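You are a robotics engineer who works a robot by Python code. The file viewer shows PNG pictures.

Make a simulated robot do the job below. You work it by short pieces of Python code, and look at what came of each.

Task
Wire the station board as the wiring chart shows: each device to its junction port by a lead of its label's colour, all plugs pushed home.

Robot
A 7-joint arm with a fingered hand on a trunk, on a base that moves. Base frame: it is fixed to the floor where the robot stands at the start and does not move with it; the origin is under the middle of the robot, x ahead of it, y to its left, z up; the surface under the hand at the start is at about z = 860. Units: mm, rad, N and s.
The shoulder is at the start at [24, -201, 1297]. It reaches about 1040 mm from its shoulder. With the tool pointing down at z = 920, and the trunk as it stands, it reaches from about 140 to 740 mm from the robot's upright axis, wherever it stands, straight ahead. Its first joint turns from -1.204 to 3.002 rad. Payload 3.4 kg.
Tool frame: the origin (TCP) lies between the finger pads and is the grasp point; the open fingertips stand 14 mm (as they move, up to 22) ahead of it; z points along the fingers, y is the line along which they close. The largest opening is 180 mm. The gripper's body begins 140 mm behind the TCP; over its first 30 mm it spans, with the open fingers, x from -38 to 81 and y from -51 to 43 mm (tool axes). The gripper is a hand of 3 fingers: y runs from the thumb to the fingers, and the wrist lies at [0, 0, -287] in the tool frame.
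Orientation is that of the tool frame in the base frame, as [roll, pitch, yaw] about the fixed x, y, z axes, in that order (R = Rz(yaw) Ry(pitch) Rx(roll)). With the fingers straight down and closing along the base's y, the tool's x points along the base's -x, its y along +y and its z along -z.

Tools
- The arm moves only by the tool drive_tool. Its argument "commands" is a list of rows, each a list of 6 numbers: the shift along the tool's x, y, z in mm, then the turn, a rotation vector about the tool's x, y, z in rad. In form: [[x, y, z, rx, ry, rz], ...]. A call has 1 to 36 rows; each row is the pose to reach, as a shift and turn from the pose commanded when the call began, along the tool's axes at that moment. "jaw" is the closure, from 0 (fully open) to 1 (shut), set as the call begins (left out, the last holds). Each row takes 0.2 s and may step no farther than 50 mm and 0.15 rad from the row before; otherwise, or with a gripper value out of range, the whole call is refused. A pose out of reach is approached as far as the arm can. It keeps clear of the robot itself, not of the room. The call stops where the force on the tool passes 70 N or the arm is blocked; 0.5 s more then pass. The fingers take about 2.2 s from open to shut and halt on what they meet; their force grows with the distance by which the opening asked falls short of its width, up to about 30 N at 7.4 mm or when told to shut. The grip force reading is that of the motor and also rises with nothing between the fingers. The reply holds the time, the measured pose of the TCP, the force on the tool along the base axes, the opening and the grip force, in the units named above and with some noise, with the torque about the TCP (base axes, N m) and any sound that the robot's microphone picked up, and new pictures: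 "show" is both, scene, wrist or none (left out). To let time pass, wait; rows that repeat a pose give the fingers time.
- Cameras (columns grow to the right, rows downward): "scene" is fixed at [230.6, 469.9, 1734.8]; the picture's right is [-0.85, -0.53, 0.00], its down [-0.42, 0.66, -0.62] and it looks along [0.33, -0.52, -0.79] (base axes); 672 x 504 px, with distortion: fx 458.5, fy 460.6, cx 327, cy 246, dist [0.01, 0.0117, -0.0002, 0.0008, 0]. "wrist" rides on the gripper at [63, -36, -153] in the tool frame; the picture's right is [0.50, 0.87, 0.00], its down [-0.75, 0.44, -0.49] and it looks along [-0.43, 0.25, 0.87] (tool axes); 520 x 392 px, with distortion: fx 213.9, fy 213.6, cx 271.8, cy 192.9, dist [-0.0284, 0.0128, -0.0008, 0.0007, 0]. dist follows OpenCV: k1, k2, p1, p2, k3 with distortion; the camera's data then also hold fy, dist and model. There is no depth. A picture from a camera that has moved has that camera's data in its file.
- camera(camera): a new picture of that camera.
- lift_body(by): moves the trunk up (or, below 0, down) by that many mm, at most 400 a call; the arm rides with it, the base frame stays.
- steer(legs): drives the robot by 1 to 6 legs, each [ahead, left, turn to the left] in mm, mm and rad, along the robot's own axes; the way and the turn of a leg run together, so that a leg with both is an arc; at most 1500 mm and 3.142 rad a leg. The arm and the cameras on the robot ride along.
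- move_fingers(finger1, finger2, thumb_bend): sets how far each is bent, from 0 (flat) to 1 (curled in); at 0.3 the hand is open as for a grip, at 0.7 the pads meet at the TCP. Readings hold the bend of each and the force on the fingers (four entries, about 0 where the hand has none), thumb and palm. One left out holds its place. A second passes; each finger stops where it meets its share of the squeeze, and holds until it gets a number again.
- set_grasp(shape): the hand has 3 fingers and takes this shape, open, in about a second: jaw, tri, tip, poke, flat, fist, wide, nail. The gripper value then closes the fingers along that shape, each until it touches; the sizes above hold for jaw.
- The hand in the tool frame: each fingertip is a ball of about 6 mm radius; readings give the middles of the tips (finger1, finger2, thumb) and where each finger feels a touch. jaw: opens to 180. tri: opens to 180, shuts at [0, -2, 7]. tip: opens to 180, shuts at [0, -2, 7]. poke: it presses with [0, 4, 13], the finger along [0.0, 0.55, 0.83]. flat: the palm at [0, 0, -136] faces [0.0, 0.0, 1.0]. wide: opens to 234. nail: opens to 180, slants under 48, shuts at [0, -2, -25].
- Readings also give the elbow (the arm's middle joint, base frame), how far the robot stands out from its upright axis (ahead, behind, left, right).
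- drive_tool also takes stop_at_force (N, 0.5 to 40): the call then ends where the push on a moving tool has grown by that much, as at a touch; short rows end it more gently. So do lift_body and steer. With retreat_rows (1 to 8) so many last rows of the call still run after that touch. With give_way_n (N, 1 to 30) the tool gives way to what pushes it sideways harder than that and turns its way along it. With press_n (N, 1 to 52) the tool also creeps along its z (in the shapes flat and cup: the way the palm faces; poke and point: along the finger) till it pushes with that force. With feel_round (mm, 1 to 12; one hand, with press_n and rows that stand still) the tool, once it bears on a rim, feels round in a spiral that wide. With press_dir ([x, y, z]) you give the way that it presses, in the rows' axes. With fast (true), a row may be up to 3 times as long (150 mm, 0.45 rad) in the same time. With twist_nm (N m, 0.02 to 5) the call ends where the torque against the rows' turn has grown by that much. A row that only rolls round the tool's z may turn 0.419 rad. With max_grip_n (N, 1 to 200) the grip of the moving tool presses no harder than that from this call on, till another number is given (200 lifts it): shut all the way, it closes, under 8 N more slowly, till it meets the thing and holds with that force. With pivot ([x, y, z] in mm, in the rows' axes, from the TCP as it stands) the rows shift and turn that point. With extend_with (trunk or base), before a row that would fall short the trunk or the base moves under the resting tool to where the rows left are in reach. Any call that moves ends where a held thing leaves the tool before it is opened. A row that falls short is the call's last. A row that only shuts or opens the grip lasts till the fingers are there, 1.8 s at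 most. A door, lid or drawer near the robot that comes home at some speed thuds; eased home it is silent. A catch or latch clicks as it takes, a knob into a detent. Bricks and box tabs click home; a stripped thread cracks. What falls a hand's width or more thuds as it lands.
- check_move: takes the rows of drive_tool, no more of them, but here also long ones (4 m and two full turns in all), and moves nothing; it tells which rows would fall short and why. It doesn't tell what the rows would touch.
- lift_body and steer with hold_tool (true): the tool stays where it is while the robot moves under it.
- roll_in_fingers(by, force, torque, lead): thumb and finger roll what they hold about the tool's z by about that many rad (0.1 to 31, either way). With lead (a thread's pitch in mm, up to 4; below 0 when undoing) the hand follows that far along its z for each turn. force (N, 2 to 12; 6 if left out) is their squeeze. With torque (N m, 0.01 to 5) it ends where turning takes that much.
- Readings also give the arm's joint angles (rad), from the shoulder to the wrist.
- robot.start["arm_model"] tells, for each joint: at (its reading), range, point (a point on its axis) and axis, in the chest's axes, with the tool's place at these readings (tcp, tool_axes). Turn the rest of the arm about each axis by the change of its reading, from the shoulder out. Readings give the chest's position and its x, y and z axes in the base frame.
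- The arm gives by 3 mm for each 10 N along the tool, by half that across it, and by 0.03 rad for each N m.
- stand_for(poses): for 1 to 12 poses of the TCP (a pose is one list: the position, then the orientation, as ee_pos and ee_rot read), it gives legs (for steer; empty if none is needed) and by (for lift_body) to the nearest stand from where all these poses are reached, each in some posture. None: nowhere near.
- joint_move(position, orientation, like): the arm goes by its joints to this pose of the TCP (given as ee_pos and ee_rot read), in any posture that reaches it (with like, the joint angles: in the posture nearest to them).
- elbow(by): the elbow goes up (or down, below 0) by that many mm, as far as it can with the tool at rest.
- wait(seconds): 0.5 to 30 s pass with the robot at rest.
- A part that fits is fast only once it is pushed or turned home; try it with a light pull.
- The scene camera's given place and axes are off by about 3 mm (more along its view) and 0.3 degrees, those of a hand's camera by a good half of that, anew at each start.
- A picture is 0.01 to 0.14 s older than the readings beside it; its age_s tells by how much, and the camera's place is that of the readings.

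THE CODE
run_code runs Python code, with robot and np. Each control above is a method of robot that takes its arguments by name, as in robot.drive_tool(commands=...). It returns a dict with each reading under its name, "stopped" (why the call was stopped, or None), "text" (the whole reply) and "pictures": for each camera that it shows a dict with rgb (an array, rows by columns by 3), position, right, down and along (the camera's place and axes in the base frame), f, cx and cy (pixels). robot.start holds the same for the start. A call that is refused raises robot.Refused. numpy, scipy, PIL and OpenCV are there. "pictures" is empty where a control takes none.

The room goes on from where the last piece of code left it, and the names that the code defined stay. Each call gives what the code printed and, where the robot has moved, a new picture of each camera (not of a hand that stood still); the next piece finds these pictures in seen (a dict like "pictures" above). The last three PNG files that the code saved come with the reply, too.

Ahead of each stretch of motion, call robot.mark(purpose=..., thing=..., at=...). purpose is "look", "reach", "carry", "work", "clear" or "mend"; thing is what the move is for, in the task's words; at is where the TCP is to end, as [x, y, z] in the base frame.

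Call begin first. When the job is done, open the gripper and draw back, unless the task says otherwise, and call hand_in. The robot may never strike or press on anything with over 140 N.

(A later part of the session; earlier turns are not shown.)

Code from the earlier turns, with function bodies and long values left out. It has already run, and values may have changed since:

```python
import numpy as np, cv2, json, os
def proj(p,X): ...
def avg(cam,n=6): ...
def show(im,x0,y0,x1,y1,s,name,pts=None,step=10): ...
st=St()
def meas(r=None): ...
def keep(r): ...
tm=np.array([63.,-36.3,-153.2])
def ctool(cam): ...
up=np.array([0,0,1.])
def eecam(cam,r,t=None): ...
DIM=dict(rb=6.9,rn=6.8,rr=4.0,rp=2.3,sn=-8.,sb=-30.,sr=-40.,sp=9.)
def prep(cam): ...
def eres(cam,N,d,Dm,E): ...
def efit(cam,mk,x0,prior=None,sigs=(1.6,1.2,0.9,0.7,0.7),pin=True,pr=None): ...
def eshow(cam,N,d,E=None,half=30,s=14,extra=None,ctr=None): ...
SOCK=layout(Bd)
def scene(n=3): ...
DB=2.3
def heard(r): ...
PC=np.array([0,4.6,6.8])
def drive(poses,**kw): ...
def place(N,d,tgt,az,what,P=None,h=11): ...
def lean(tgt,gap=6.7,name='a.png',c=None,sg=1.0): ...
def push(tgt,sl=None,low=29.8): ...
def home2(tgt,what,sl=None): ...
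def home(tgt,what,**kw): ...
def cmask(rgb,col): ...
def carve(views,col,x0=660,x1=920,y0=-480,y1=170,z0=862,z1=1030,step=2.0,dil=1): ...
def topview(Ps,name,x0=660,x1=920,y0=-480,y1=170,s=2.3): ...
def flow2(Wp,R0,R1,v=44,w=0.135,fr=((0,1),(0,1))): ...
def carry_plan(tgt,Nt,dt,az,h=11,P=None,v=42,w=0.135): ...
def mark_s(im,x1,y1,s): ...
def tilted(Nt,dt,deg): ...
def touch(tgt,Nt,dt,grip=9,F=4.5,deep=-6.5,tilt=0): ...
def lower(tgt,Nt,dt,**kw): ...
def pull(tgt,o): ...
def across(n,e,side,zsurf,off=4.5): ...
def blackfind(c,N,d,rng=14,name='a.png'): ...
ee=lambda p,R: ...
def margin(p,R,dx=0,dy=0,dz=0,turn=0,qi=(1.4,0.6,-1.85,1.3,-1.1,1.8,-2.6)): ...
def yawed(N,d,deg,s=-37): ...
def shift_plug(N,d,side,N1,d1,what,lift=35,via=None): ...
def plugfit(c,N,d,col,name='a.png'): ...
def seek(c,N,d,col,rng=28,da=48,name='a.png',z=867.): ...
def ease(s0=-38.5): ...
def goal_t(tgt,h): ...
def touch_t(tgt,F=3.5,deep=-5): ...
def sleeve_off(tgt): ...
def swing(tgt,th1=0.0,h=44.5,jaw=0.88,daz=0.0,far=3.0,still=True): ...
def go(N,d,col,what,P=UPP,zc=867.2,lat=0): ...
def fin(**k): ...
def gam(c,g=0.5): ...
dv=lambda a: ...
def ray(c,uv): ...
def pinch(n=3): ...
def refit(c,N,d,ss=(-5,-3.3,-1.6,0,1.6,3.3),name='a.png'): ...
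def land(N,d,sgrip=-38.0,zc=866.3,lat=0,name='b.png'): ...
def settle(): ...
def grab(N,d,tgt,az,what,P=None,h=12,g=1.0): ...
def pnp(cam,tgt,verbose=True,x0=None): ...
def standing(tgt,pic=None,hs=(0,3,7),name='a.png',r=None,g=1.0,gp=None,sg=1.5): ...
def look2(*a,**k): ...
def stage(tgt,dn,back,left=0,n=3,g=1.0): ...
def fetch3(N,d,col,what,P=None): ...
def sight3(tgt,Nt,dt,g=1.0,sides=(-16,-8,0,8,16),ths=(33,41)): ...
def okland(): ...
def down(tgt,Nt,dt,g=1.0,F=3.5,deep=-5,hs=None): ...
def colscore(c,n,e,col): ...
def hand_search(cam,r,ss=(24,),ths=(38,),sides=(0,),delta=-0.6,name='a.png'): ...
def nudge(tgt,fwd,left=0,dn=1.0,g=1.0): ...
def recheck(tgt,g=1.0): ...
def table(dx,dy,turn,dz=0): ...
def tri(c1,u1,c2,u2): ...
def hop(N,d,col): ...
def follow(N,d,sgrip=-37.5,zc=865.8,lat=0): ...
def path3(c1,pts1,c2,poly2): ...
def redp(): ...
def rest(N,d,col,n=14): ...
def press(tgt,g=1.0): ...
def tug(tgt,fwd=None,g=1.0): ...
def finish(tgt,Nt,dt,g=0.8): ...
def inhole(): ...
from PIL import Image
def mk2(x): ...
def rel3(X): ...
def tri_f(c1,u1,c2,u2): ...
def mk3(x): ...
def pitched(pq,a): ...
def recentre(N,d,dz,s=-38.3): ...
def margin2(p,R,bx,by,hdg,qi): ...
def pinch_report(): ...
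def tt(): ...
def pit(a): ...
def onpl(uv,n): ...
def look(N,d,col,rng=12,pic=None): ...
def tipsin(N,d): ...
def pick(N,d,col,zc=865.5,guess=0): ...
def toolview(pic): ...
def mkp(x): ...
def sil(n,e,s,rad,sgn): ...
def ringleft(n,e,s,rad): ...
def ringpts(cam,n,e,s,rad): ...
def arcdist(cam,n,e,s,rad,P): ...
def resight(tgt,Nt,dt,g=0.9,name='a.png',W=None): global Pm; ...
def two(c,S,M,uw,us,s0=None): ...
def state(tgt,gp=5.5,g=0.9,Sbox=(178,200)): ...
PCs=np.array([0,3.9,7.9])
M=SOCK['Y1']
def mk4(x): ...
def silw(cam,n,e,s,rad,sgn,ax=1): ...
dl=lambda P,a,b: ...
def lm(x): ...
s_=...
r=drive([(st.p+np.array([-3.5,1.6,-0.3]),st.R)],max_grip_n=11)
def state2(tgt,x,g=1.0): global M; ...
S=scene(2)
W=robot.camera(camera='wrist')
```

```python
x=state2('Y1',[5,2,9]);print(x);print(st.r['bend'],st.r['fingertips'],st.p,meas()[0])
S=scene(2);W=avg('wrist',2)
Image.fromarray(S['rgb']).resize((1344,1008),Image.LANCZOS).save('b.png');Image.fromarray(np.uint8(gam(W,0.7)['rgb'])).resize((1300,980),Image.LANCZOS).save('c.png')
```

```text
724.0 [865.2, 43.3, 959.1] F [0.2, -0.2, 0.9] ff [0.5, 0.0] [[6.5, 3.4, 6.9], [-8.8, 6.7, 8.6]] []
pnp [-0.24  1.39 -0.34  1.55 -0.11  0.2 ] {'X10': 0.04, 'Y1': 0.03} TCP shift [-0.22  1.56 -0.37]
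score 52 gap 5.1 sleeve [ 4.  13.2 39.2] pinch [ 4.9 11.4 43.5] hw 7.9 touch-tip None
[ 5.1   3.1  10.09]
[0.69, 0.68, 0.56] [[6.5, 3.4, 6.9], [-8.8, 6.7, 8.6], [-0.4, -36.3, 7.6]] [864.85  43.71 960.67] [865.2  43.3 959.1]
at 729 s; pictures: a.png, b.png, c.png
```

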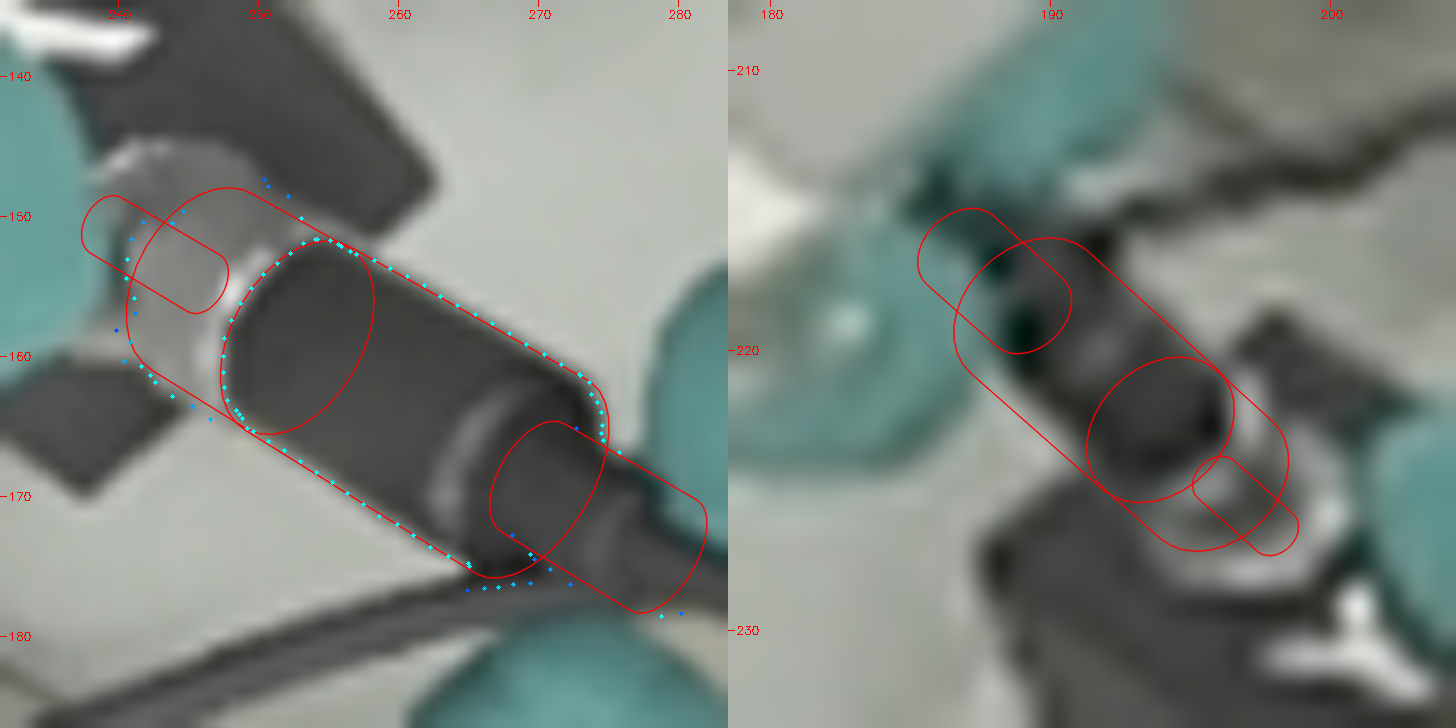

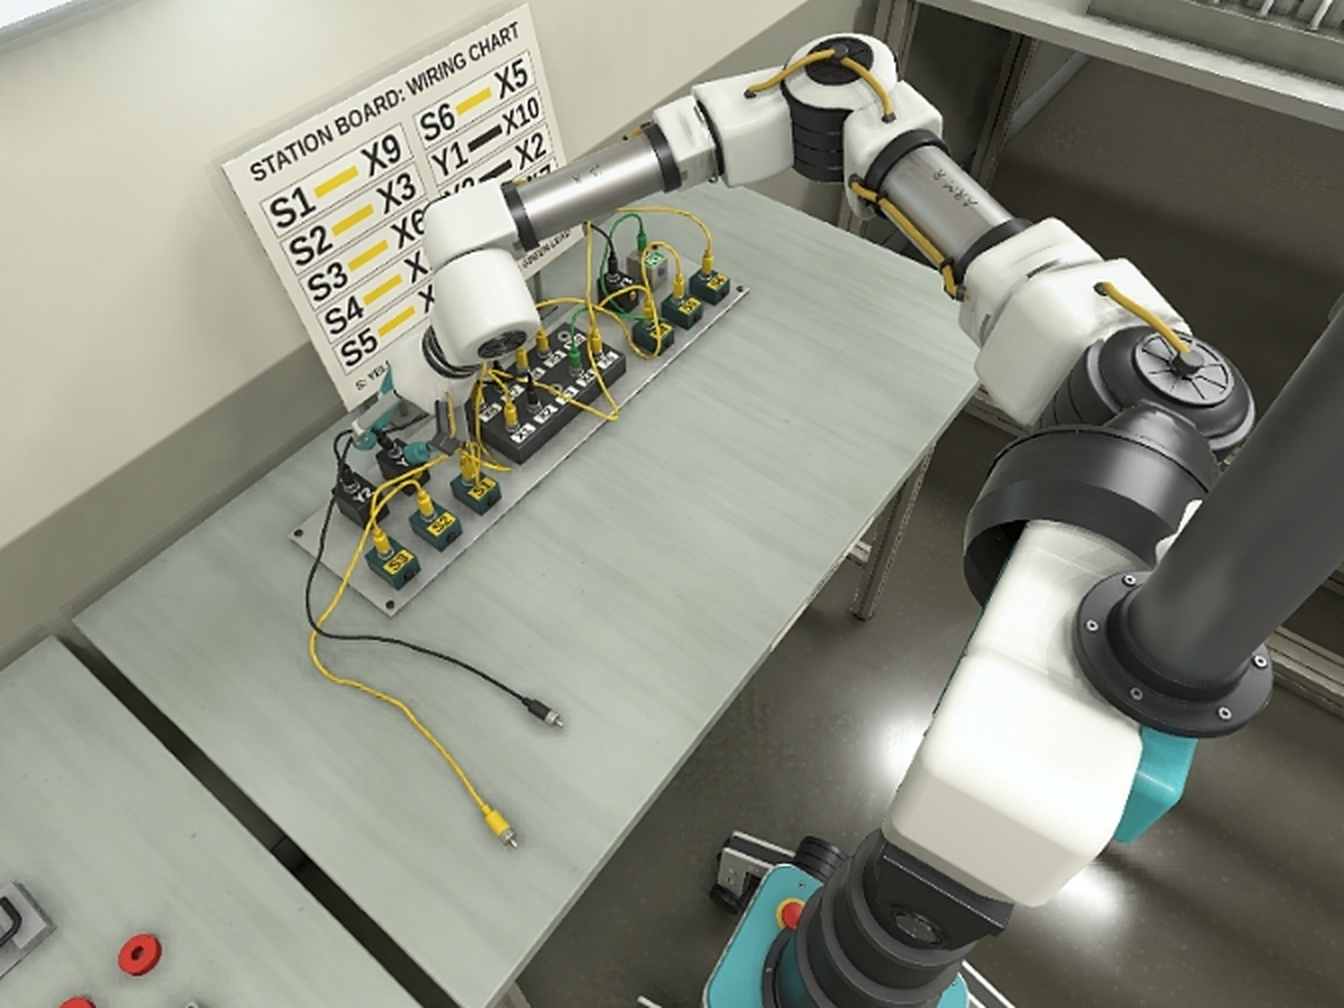

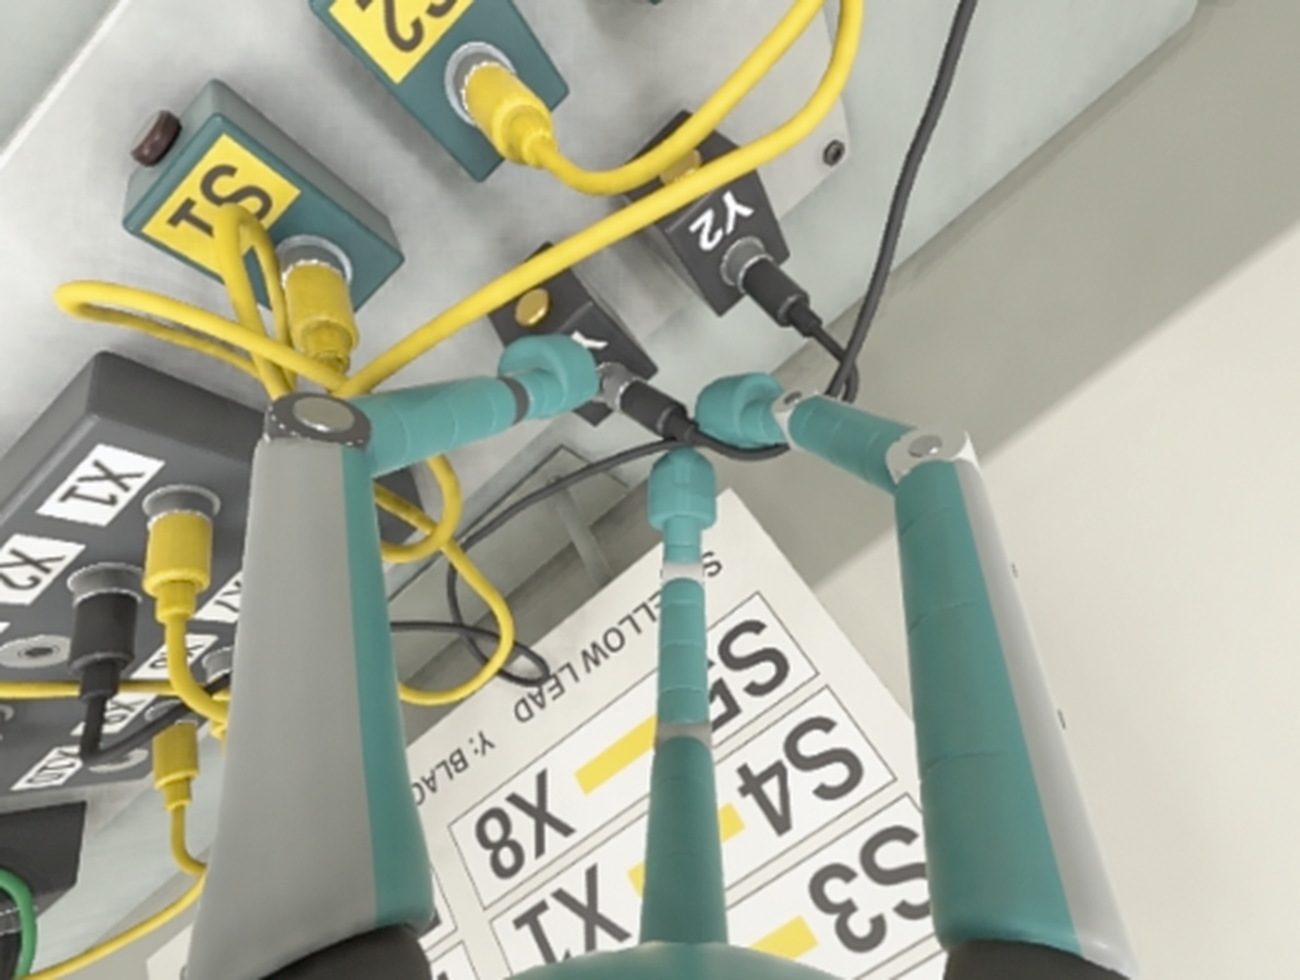

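```python
W=avg('wrist',6);S=scene(6)
Image.fromarray(show(np.uint8(gam(W,0.7)['rgb']),215,120,355,215,10,None)).save('a.png')
Image.fromarray(show(np.uint8(gam(S,0.7)['rgb']),155,185,235,260,14,None)).save('b.png')
print(DIM,DB,tm,PC,PCs if 'PCs' in globals() else None)
print(robot.wait.__doc__)
```

```text
{'rb': 6.838691806050975, 'rn': 6.724125602042872, 'rr': 3.8329790391478147, 'rp': 2.1594677471398143, 'sn': -9.28285924905629, 'sb': -30.33939369929139, 'sr': -41.16271183794774, 'sp': 10.0} 2.3 [  63.   -36.3 -153.2] [0.  4.6 6.8] [0.  3.9 7.9]
None
at 729 s; pictures: a.png, b.png
```

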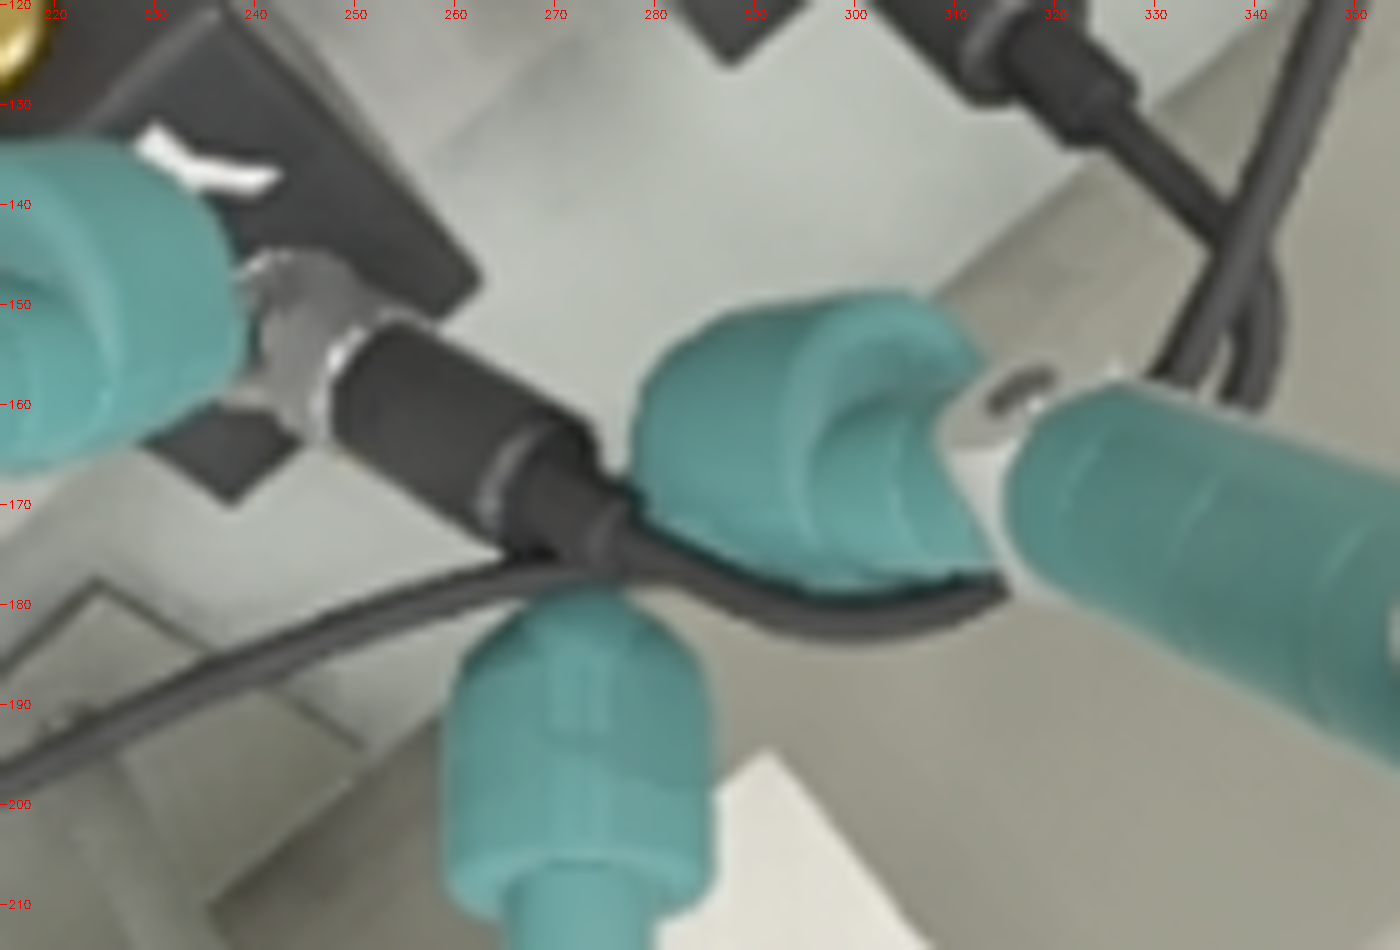

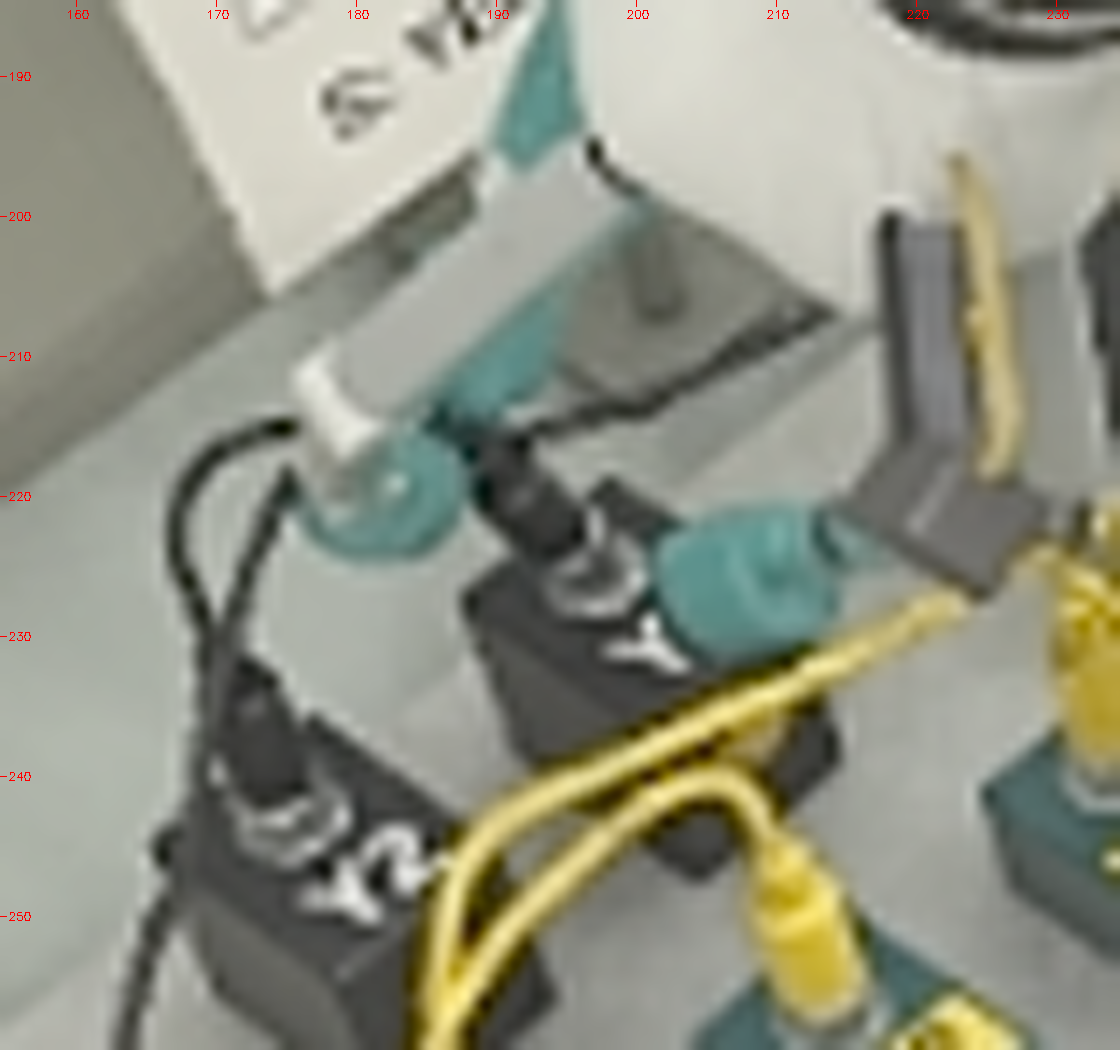

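```python
r=keep(robot.wait(seconds=0.5));print(r['text'])
x=state2('Y1',[5,2,9]);print(x)
c=st.cam;p,R=ctool(c);T=np.array(r['fingertips']);W=avg('wrist',3)
Image.fromarray(show(np.uint8(gam(W,0.7)['rgb']),215,120,355,215,10,None,pts=proj(c,p+T@R.T))).save('b.png')
```

```text
time: 729.3
ee_pos: [865.2, 43.5, 959.4]
ee_rot: [2.505, 0.071, 1.857]
force: [-0.5, 0.9, 0.4]
mean force: [-0.05, 0.7, 0.26]
moment: [0.03, 0.01, 0.0]
opening: 28.6
grip_force: 0.3
shape: fingers
bend: [0.68, 0.68, 0.56]
finger forces: [0.2, 0.1, 0.1, 0.1, 0.1, 0.0]
fingertips: [[8.7, 4.8, 8.1], [-8.8, 5.3, 7.9], [-0.4, -36.3, 7.6]]
joint angles: [1.707, 0.656, -1.873, 1.581, -2.0, 0.892, -2.323]
elbow: [498.7, -265.2, 1306.5]
trunk travel left (down, up): [-383.0, 160.0]
robot x, y, heading: [156.4, 149.3, -0.015]
stands out: [735.0, 282.0, 266.0, 498.0]
chest position: [163.6, 146.1, 1276.7]
chest axes: [[0.9997, -0.0102, -0.0241], [0.0103, 0.9999, 0.0037], [0.0241, -0.004, 0.9997]]
729.3 [865.2, 43.5, 959.4] F [-0.5, 0.9, 0.4] ff [0.2, 0.1] [[8.7, 4.8, 8.1], [-8.8, 5.3, 7.9]] []
pnp [ 0.03  0.88 -0.72  1.17 -0.03  2.24] {'Y1': 0.02} TCP shift [ 0.11  1.29 -0.76]
score 54 gap 5.1 sleeve [ 3.6 13.1 39.4] pinch [ 5.1 12.4 43.1] hw 8.8 touch-tip None
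[5.14 2.76 9.91]
at 729 s; pictures: scene, wrist, a.png, b.png
```

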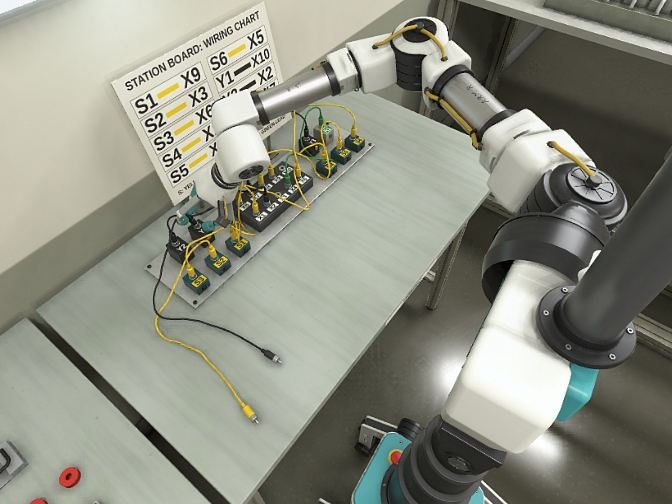

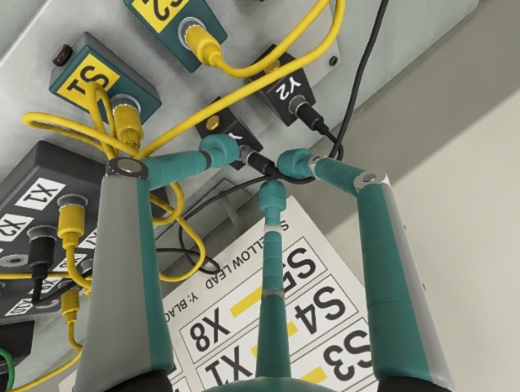

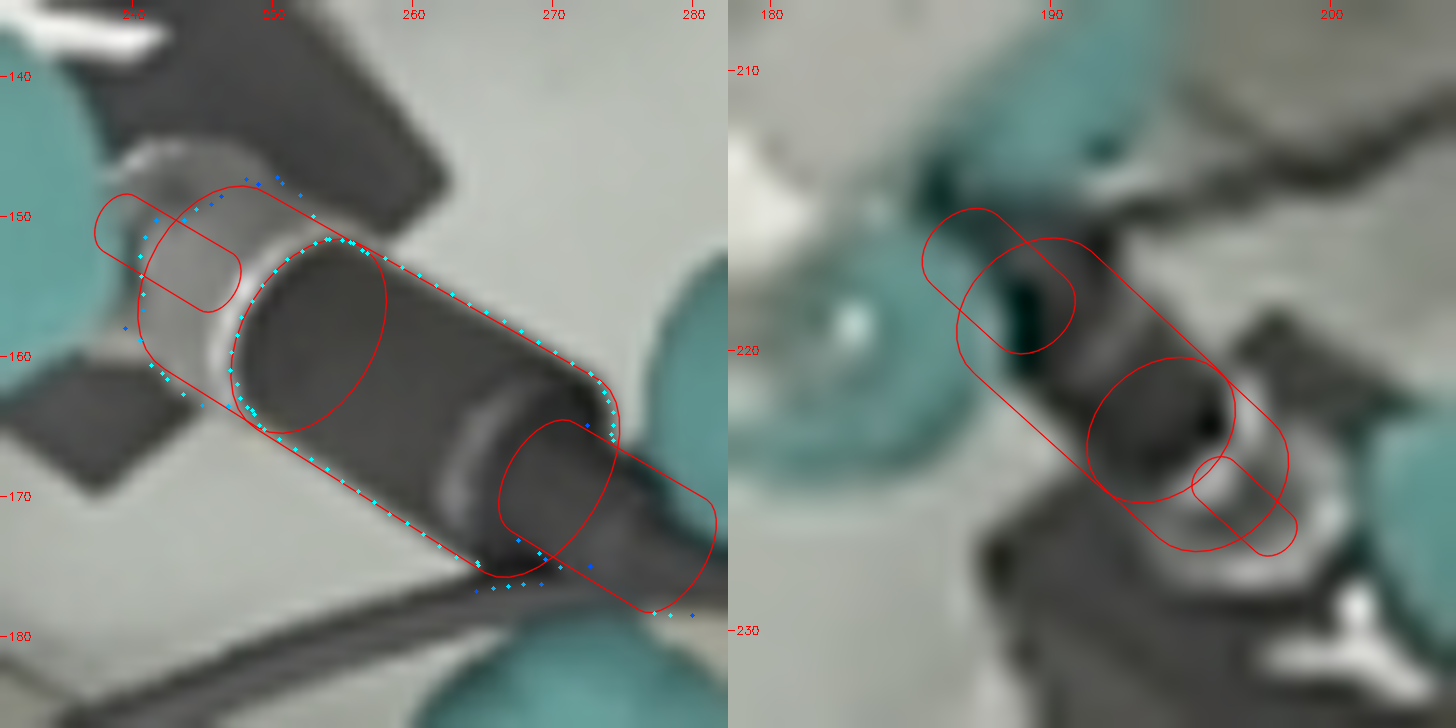

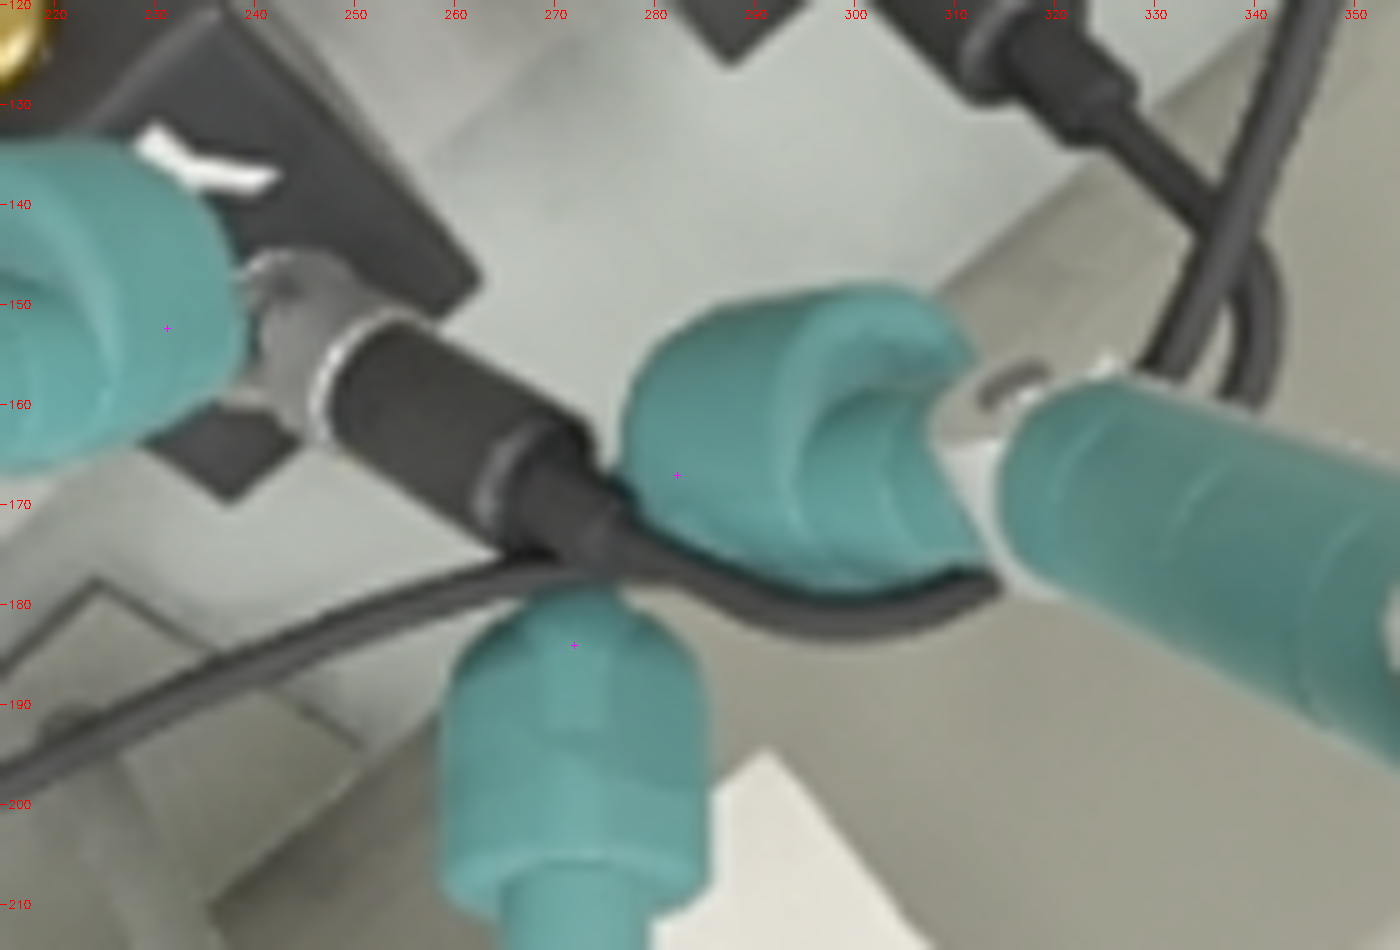

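```python
S=scene(3)
try:
    print(path3(c,[(216,198),(230,190),(245,183),(260,178),(268,177)],S,[(191,216),(196,214.5),(201,213),(207,210),(214,207)]))
except Exception as e: print(e)
```

```text
(216, 198) (array([863.,  -8., 934.]), 0.1) [209. 209.]
(230, 190) (array([865.,   7., 938.]), 0.0) [204. 212.]
(245, 183) (array([869.,  21., 941.]), 0.0) [198. 214.]
(260, 178) (array([873.,  34., 945.]), 0.0) [193. 215.]
(268, 177) (array([867.,  42., 955.]), 0.0) [192. 216.]
None
at 729 s; pictures: none, as the robot has not moved
```

```python
from scipy.ndimage import map_coordinates
W=avg('wrist',6);G=W['rgb'].astype(float).mean(2)
def width(u,v,du,dv_,L=6):
    t=np.arange(-L,L+.01,0.1);d=np.array([du,dv_],float);d/=np.linalg.norm(d);n=np.array([-d[1],d[0]])
    pr=np.mean([map_coordinates(G,[v+n[1]*t+d[1]*k,u+n[0]*t+d[0]*k],order=3) for k in (-1.5,-.75,0,.75,1.5)],0)
    i=np.argmin(pr[30:-30])+30;lo=pr[i];a=(pr[:12].mean()+lo)/2;b=(pr[-12:].mean()+lo)/2
    j=i
    while j>0 and pr[j]<a:j-=1
    k=i
    while k<len(t)-1 and pr[k]<b:k+=1
    return round(t[k]-t[j]-0.1,2),round((t[k]+t[j])/2,1)
for q in [(222,195,2,-1),(235,188,2,-.9),(245,183.5,2,-.7),(255,179.5,2,-.6),(300,182,1,0),(337,143,1,-2.3),(343,128,1,-2.4),(350,110,1,-2.6),(330,136,1,1)]:
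    print(q,width(*q))
print(np.linalg.norm(c['position']-(M+st.slv)),c['position'],(M+st.slv-c['position'])@c['along'],(SOCK['Y2']+up*50-c['position'])@c['along'])
```

```text
(222, 195, 2, -1) (np.float64(5.7), np.float64(-1.4))
(235, 188, 2, -0.9) (np.float64(4.0), np.float64(-0.2))
(245, 183.5, 2, -0.7) (np.float64(4.2), np.float64(0.3))
(255, 179.5, 2, -0.6) (np.float64(4.3), np.float64(0.7))
(300, 182, 1, 0) (np.float64(4.9), np.float64(-0.9))
(337, 143, 1, -2.3) (np.float64(4.2), np.float64(-1.5))
(343, 128, 1, -2.4) (np.float64(5.7), np.float64(0.1))
(350, 110, 1, -2.6) (np.float64(5.6), np.float64(-1.0))
(330, 136, 1, 1) (np.float64(4.8), np.float64(-0.1))
181.09901810251037 [ 730.09   77.63 1055.56] 180.1999182127757 164.6304150740269
at 729 s; pictures: none, as the robot has not moved
```

```python
p0,R0=st.p.copy(),st.R.copy();sh=np.array([-2.0,-2.0,-2.8])
robot.mark(purpose='mend',thing='regrip the black plug standing in Y1',at=[float(v) for v in p0+sh])
fin(finger1=0.671,finger2=0.669)
r=drive([(p0+sh*[0.8,0.5,0.4],R0),(p0+sh,R0)]);print(r['ee_pos'],r['force'],r['finger forces'],r['fingertips'])
x=state2('Y1',[5,2,8]);print(x)
```

```text
730.1 [0.67, 0.66, 0.56] [0.2, 0.0] [[12.6, 6.4, 8.6], [-12.1, 8.4, 7.6]] None z [954.9 958.7] Fz 0.0
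[863.4, 42.7, 957.6] [-0.8, 1.2, -1.1] [0.2, 0.0, 0.0, 0.0, 0.0, 0.0] [[12.6, 6.4, 8.6], [-12.1, 8.4, 7.6], [-0.4, -36.3, 7.6]]
730.9 [863.4, 42.7, 957.6] F [-0.8, 1.2, -1.1] ff [0.2, 0.0] [[12.6, 6.4, 8.6], [-12.1, 8.4, 7.6]] []
pnp [-0.07  0.24 -1.08  1.87  0.36  1.44] {'X10': 0.03, 'Y1': 0.05} TCP shift [-0.05  0.61 -1.19]
score 46 gap 6.1 sleeve [ 4.  12.9 40.5] pinch [ 4.9 11.9 42.2] hw 12.4 touch-tip None
[6.13 2.97 9.38]
at 731 s; pictures: scene, wrist, a.png
```

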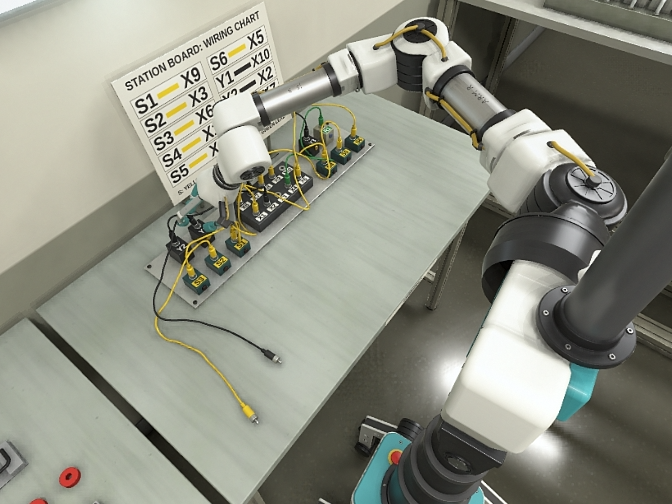

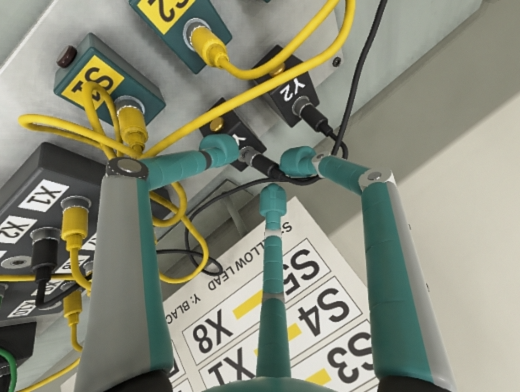

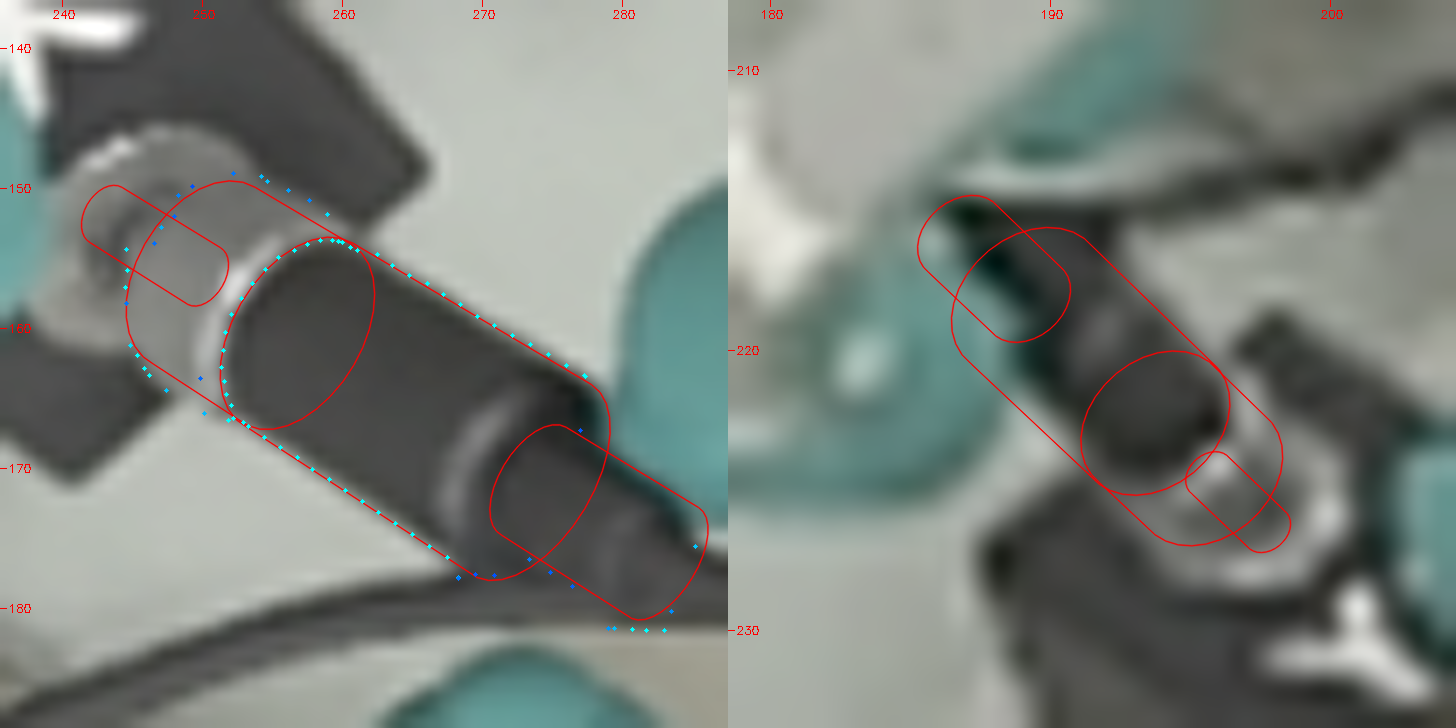

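```python
fin(finger1=0.698,finger2=0.698)
x=state2('Y1',[5.5,2.5,9]);print(x)
```

```text
732.4 [0.69, 0.68, 0.56] [0.9, 0.0] [[7.0, 4.1, 6.9], [-10.3, 5.4, 8.1]] [[5.5, 0.3, 8.0], None, None] z [954.1 955.2] Fz 0.49
732.4 [862.9, 42.9, 957.7] F [0.9, 0.2, 0.6] ff [0.9, 0.0] [[7.0, 4.1, 6.9], [-10.3, 5.4, 8.1]] []
pnp [-0.01 -0.12 -0.47  2.8   0.93  2.27] {'X3': 0.15, 'X10': 0.23, 'Y1': 0.02} TCP shift [-0.02  0.46 -0.69]
score 50 gap 5.6 sleeve [ 1.4 12.  40.1] pinch [ 2.6  9.3 41.8] hw 8.7 touch-tip None
[5.57 1.04 9.46]
at 733 s; pictures: scene, wrist, a.png
```

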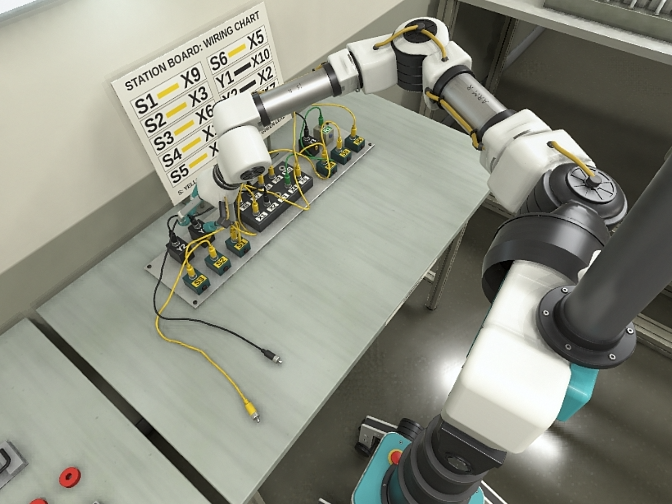

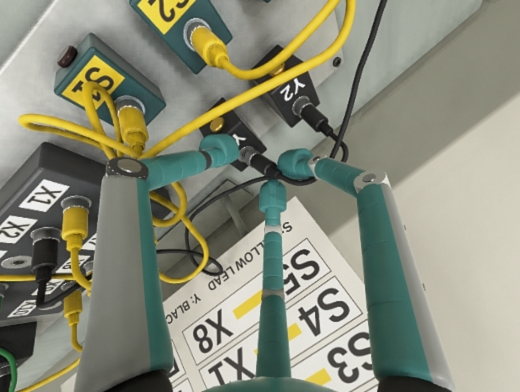

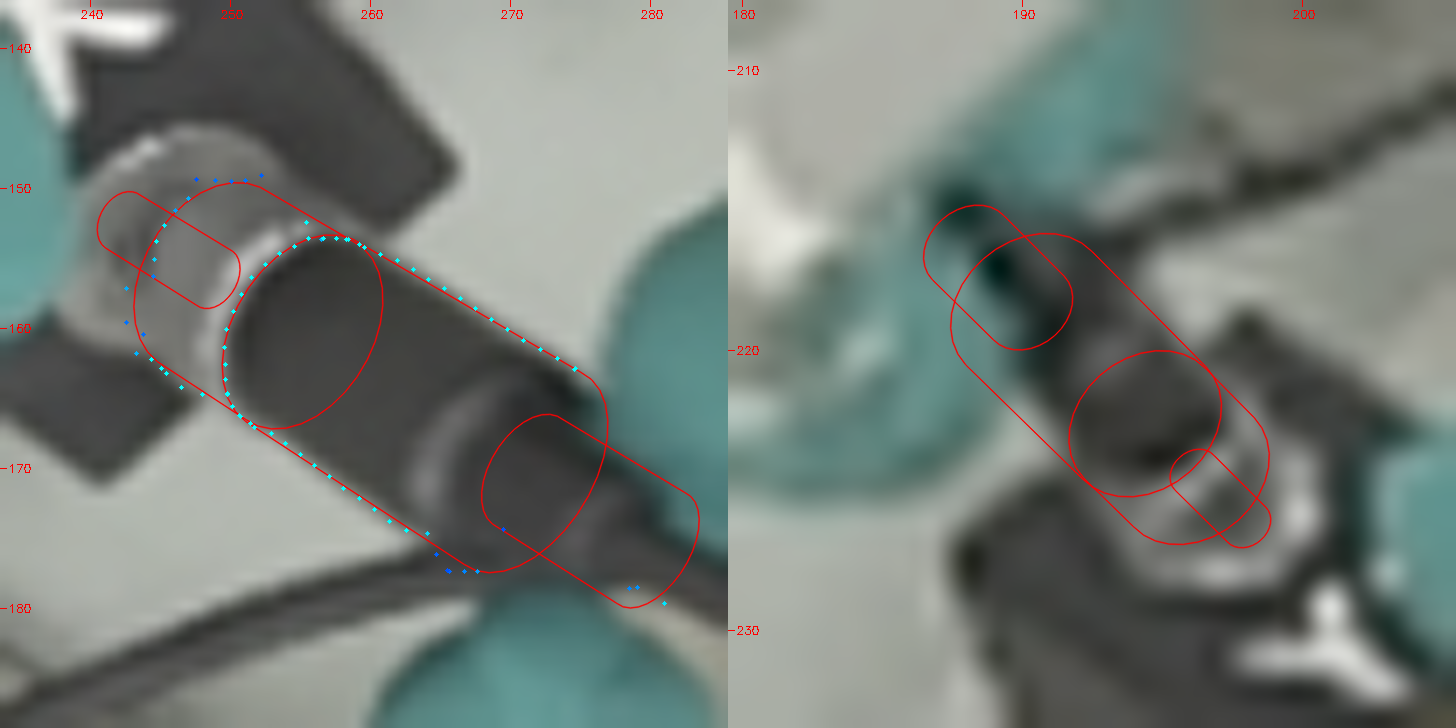

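```python
r=fin(finger1=0.703,finger2=0.703)
x=state2('Y1',[5.5,1.5,9]);print(x)
```

```text
734.2 [0.7, 0.68, 0.56] [1.2, 0.1] [[5.3, 3.1, 7.7], [-10.0, 3.1, 9.0]] [[4.0, -1.8, 7.2], None, None] z [953. 953.] Fz 0.95
734.2 [862.9, 42.9, 957.7] F [0.7, 0.4, 0.1] ff [1.2, 0.1] [[5.3, 3.1, 7.7], [-10.0, 3.1, 9.0]] []
pnp [-0.1  -0.15 -0.31  3.17  0.81  2.88] {'X3': 0.16, 'X10': 0.25, 'Y1': 0.04} TCP shift [-0.09  0.55 -0.53]
score 49 gap 5.0 sleeve [-3.  10.5 40. ] pinch [ 2.   8.4 40.3] hw 7.7 touch-tip None
[ 4.99 -2.14  7.9 ]
at 735 s; pictures: scene, wrist, a.png
```

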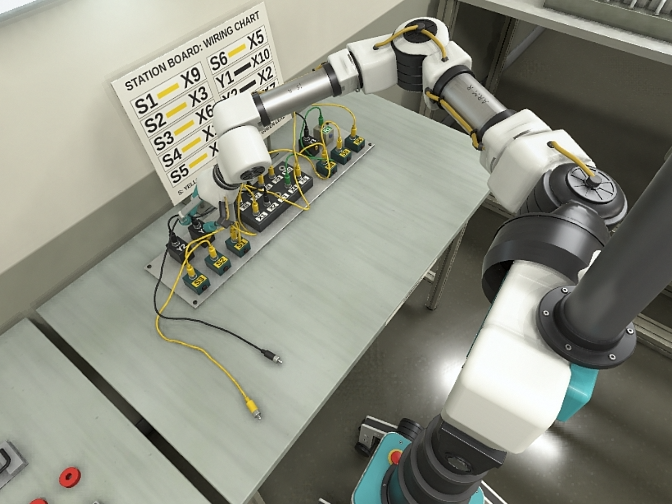

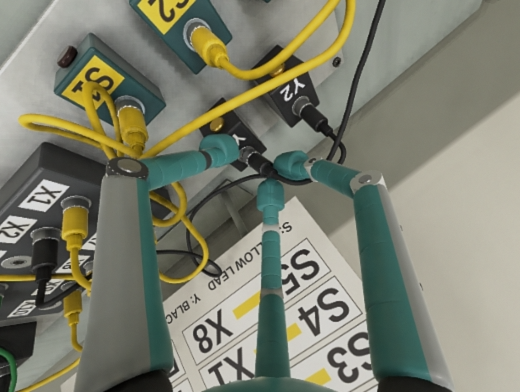

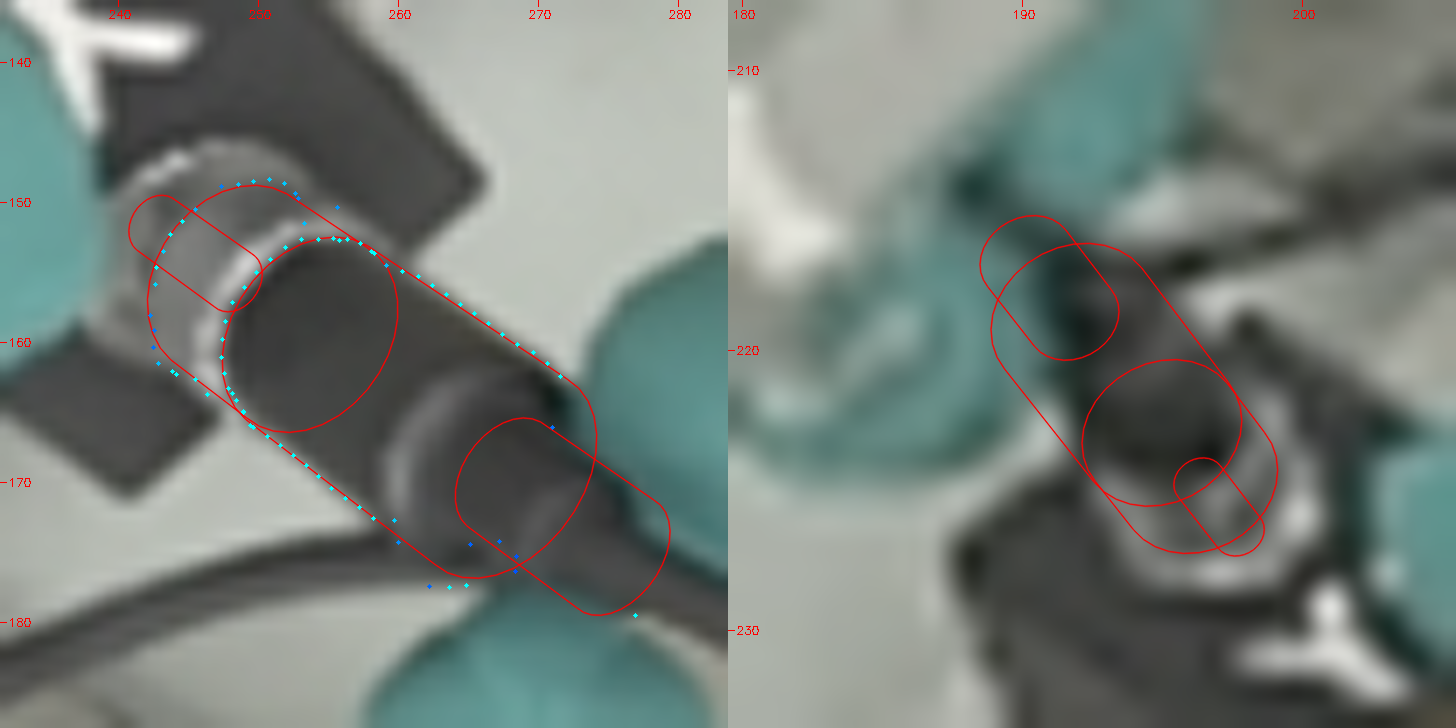

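```python
W=avg('wrist',8);c,o,EE=pnp(eecam(W,st.r),'Y1',x0=st.x0)
def rings(c,n,e,half=24,s=15,g=0.6,ctr=None,draw=True,lo=20,hi=130):
    u=proj(c,n-e*20).astype(int) if ctr is None else ctr
    im=np.uint8(np.clip((c['rgb'].astype(float)-lo)/(hi-lo),0,1)**g*255)
    o=show(im,u[0]-half,u[1]-half,u[0]+half,u[1]+half,s,None)
    a=np.cross(e,[0.3,1,0]);a/=np.linalg.norm(a);b=np.cross(e,a);t=np.linspace(0,2*np.pi,40)
    if draw:
      for ss,rr in ((0,DIM['rn']),(DIM['sn'],DIM['rb']),(DIM['sb'],DIM['rb']),(DIM['sb'],DIM['rr']),(DIM['sr'],DIM['rr'])):
        q=proj(c,n+e*ss+rr*(np.outer(np.cos(t),a)+np.outer(np.sin(t),b)));q=(q-[u[0]-half,u[1]-half]+.5)*s-.5
        for p_ in q: cv2.circle(o,(int(p_[0]),int(p_[1])),1,(255,0,0),-1)
    return o
def pl(gap,tx,ty):
    a=np.array([tx/30,ty/30,1.]);a/=np.linalg.norm(a);return SOCK['Y1']+a*gap,-a
Image.fromarray(np.hstack([rings(c,SOCK['Y2'],-up),rings(c,*pl(5,-2.1,7.9))])).save('a.png')
Image.fromarray(np.hstack([rings(c,SOCK['Y2'],-up,draw=False),rings(c,*pl(5,-2.1,7.9),draw=False)])).save('b.png')
```

```text
pnp [-0.03 -0.07 -0.37  2.9   0.85  2.36] {'X3': 0.16, 'X10': 0.24, 'Y1': 0.03} TCP shift [-0.04  0.53 -0.58]
at 735 s; pictures: a.png, b.png
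```

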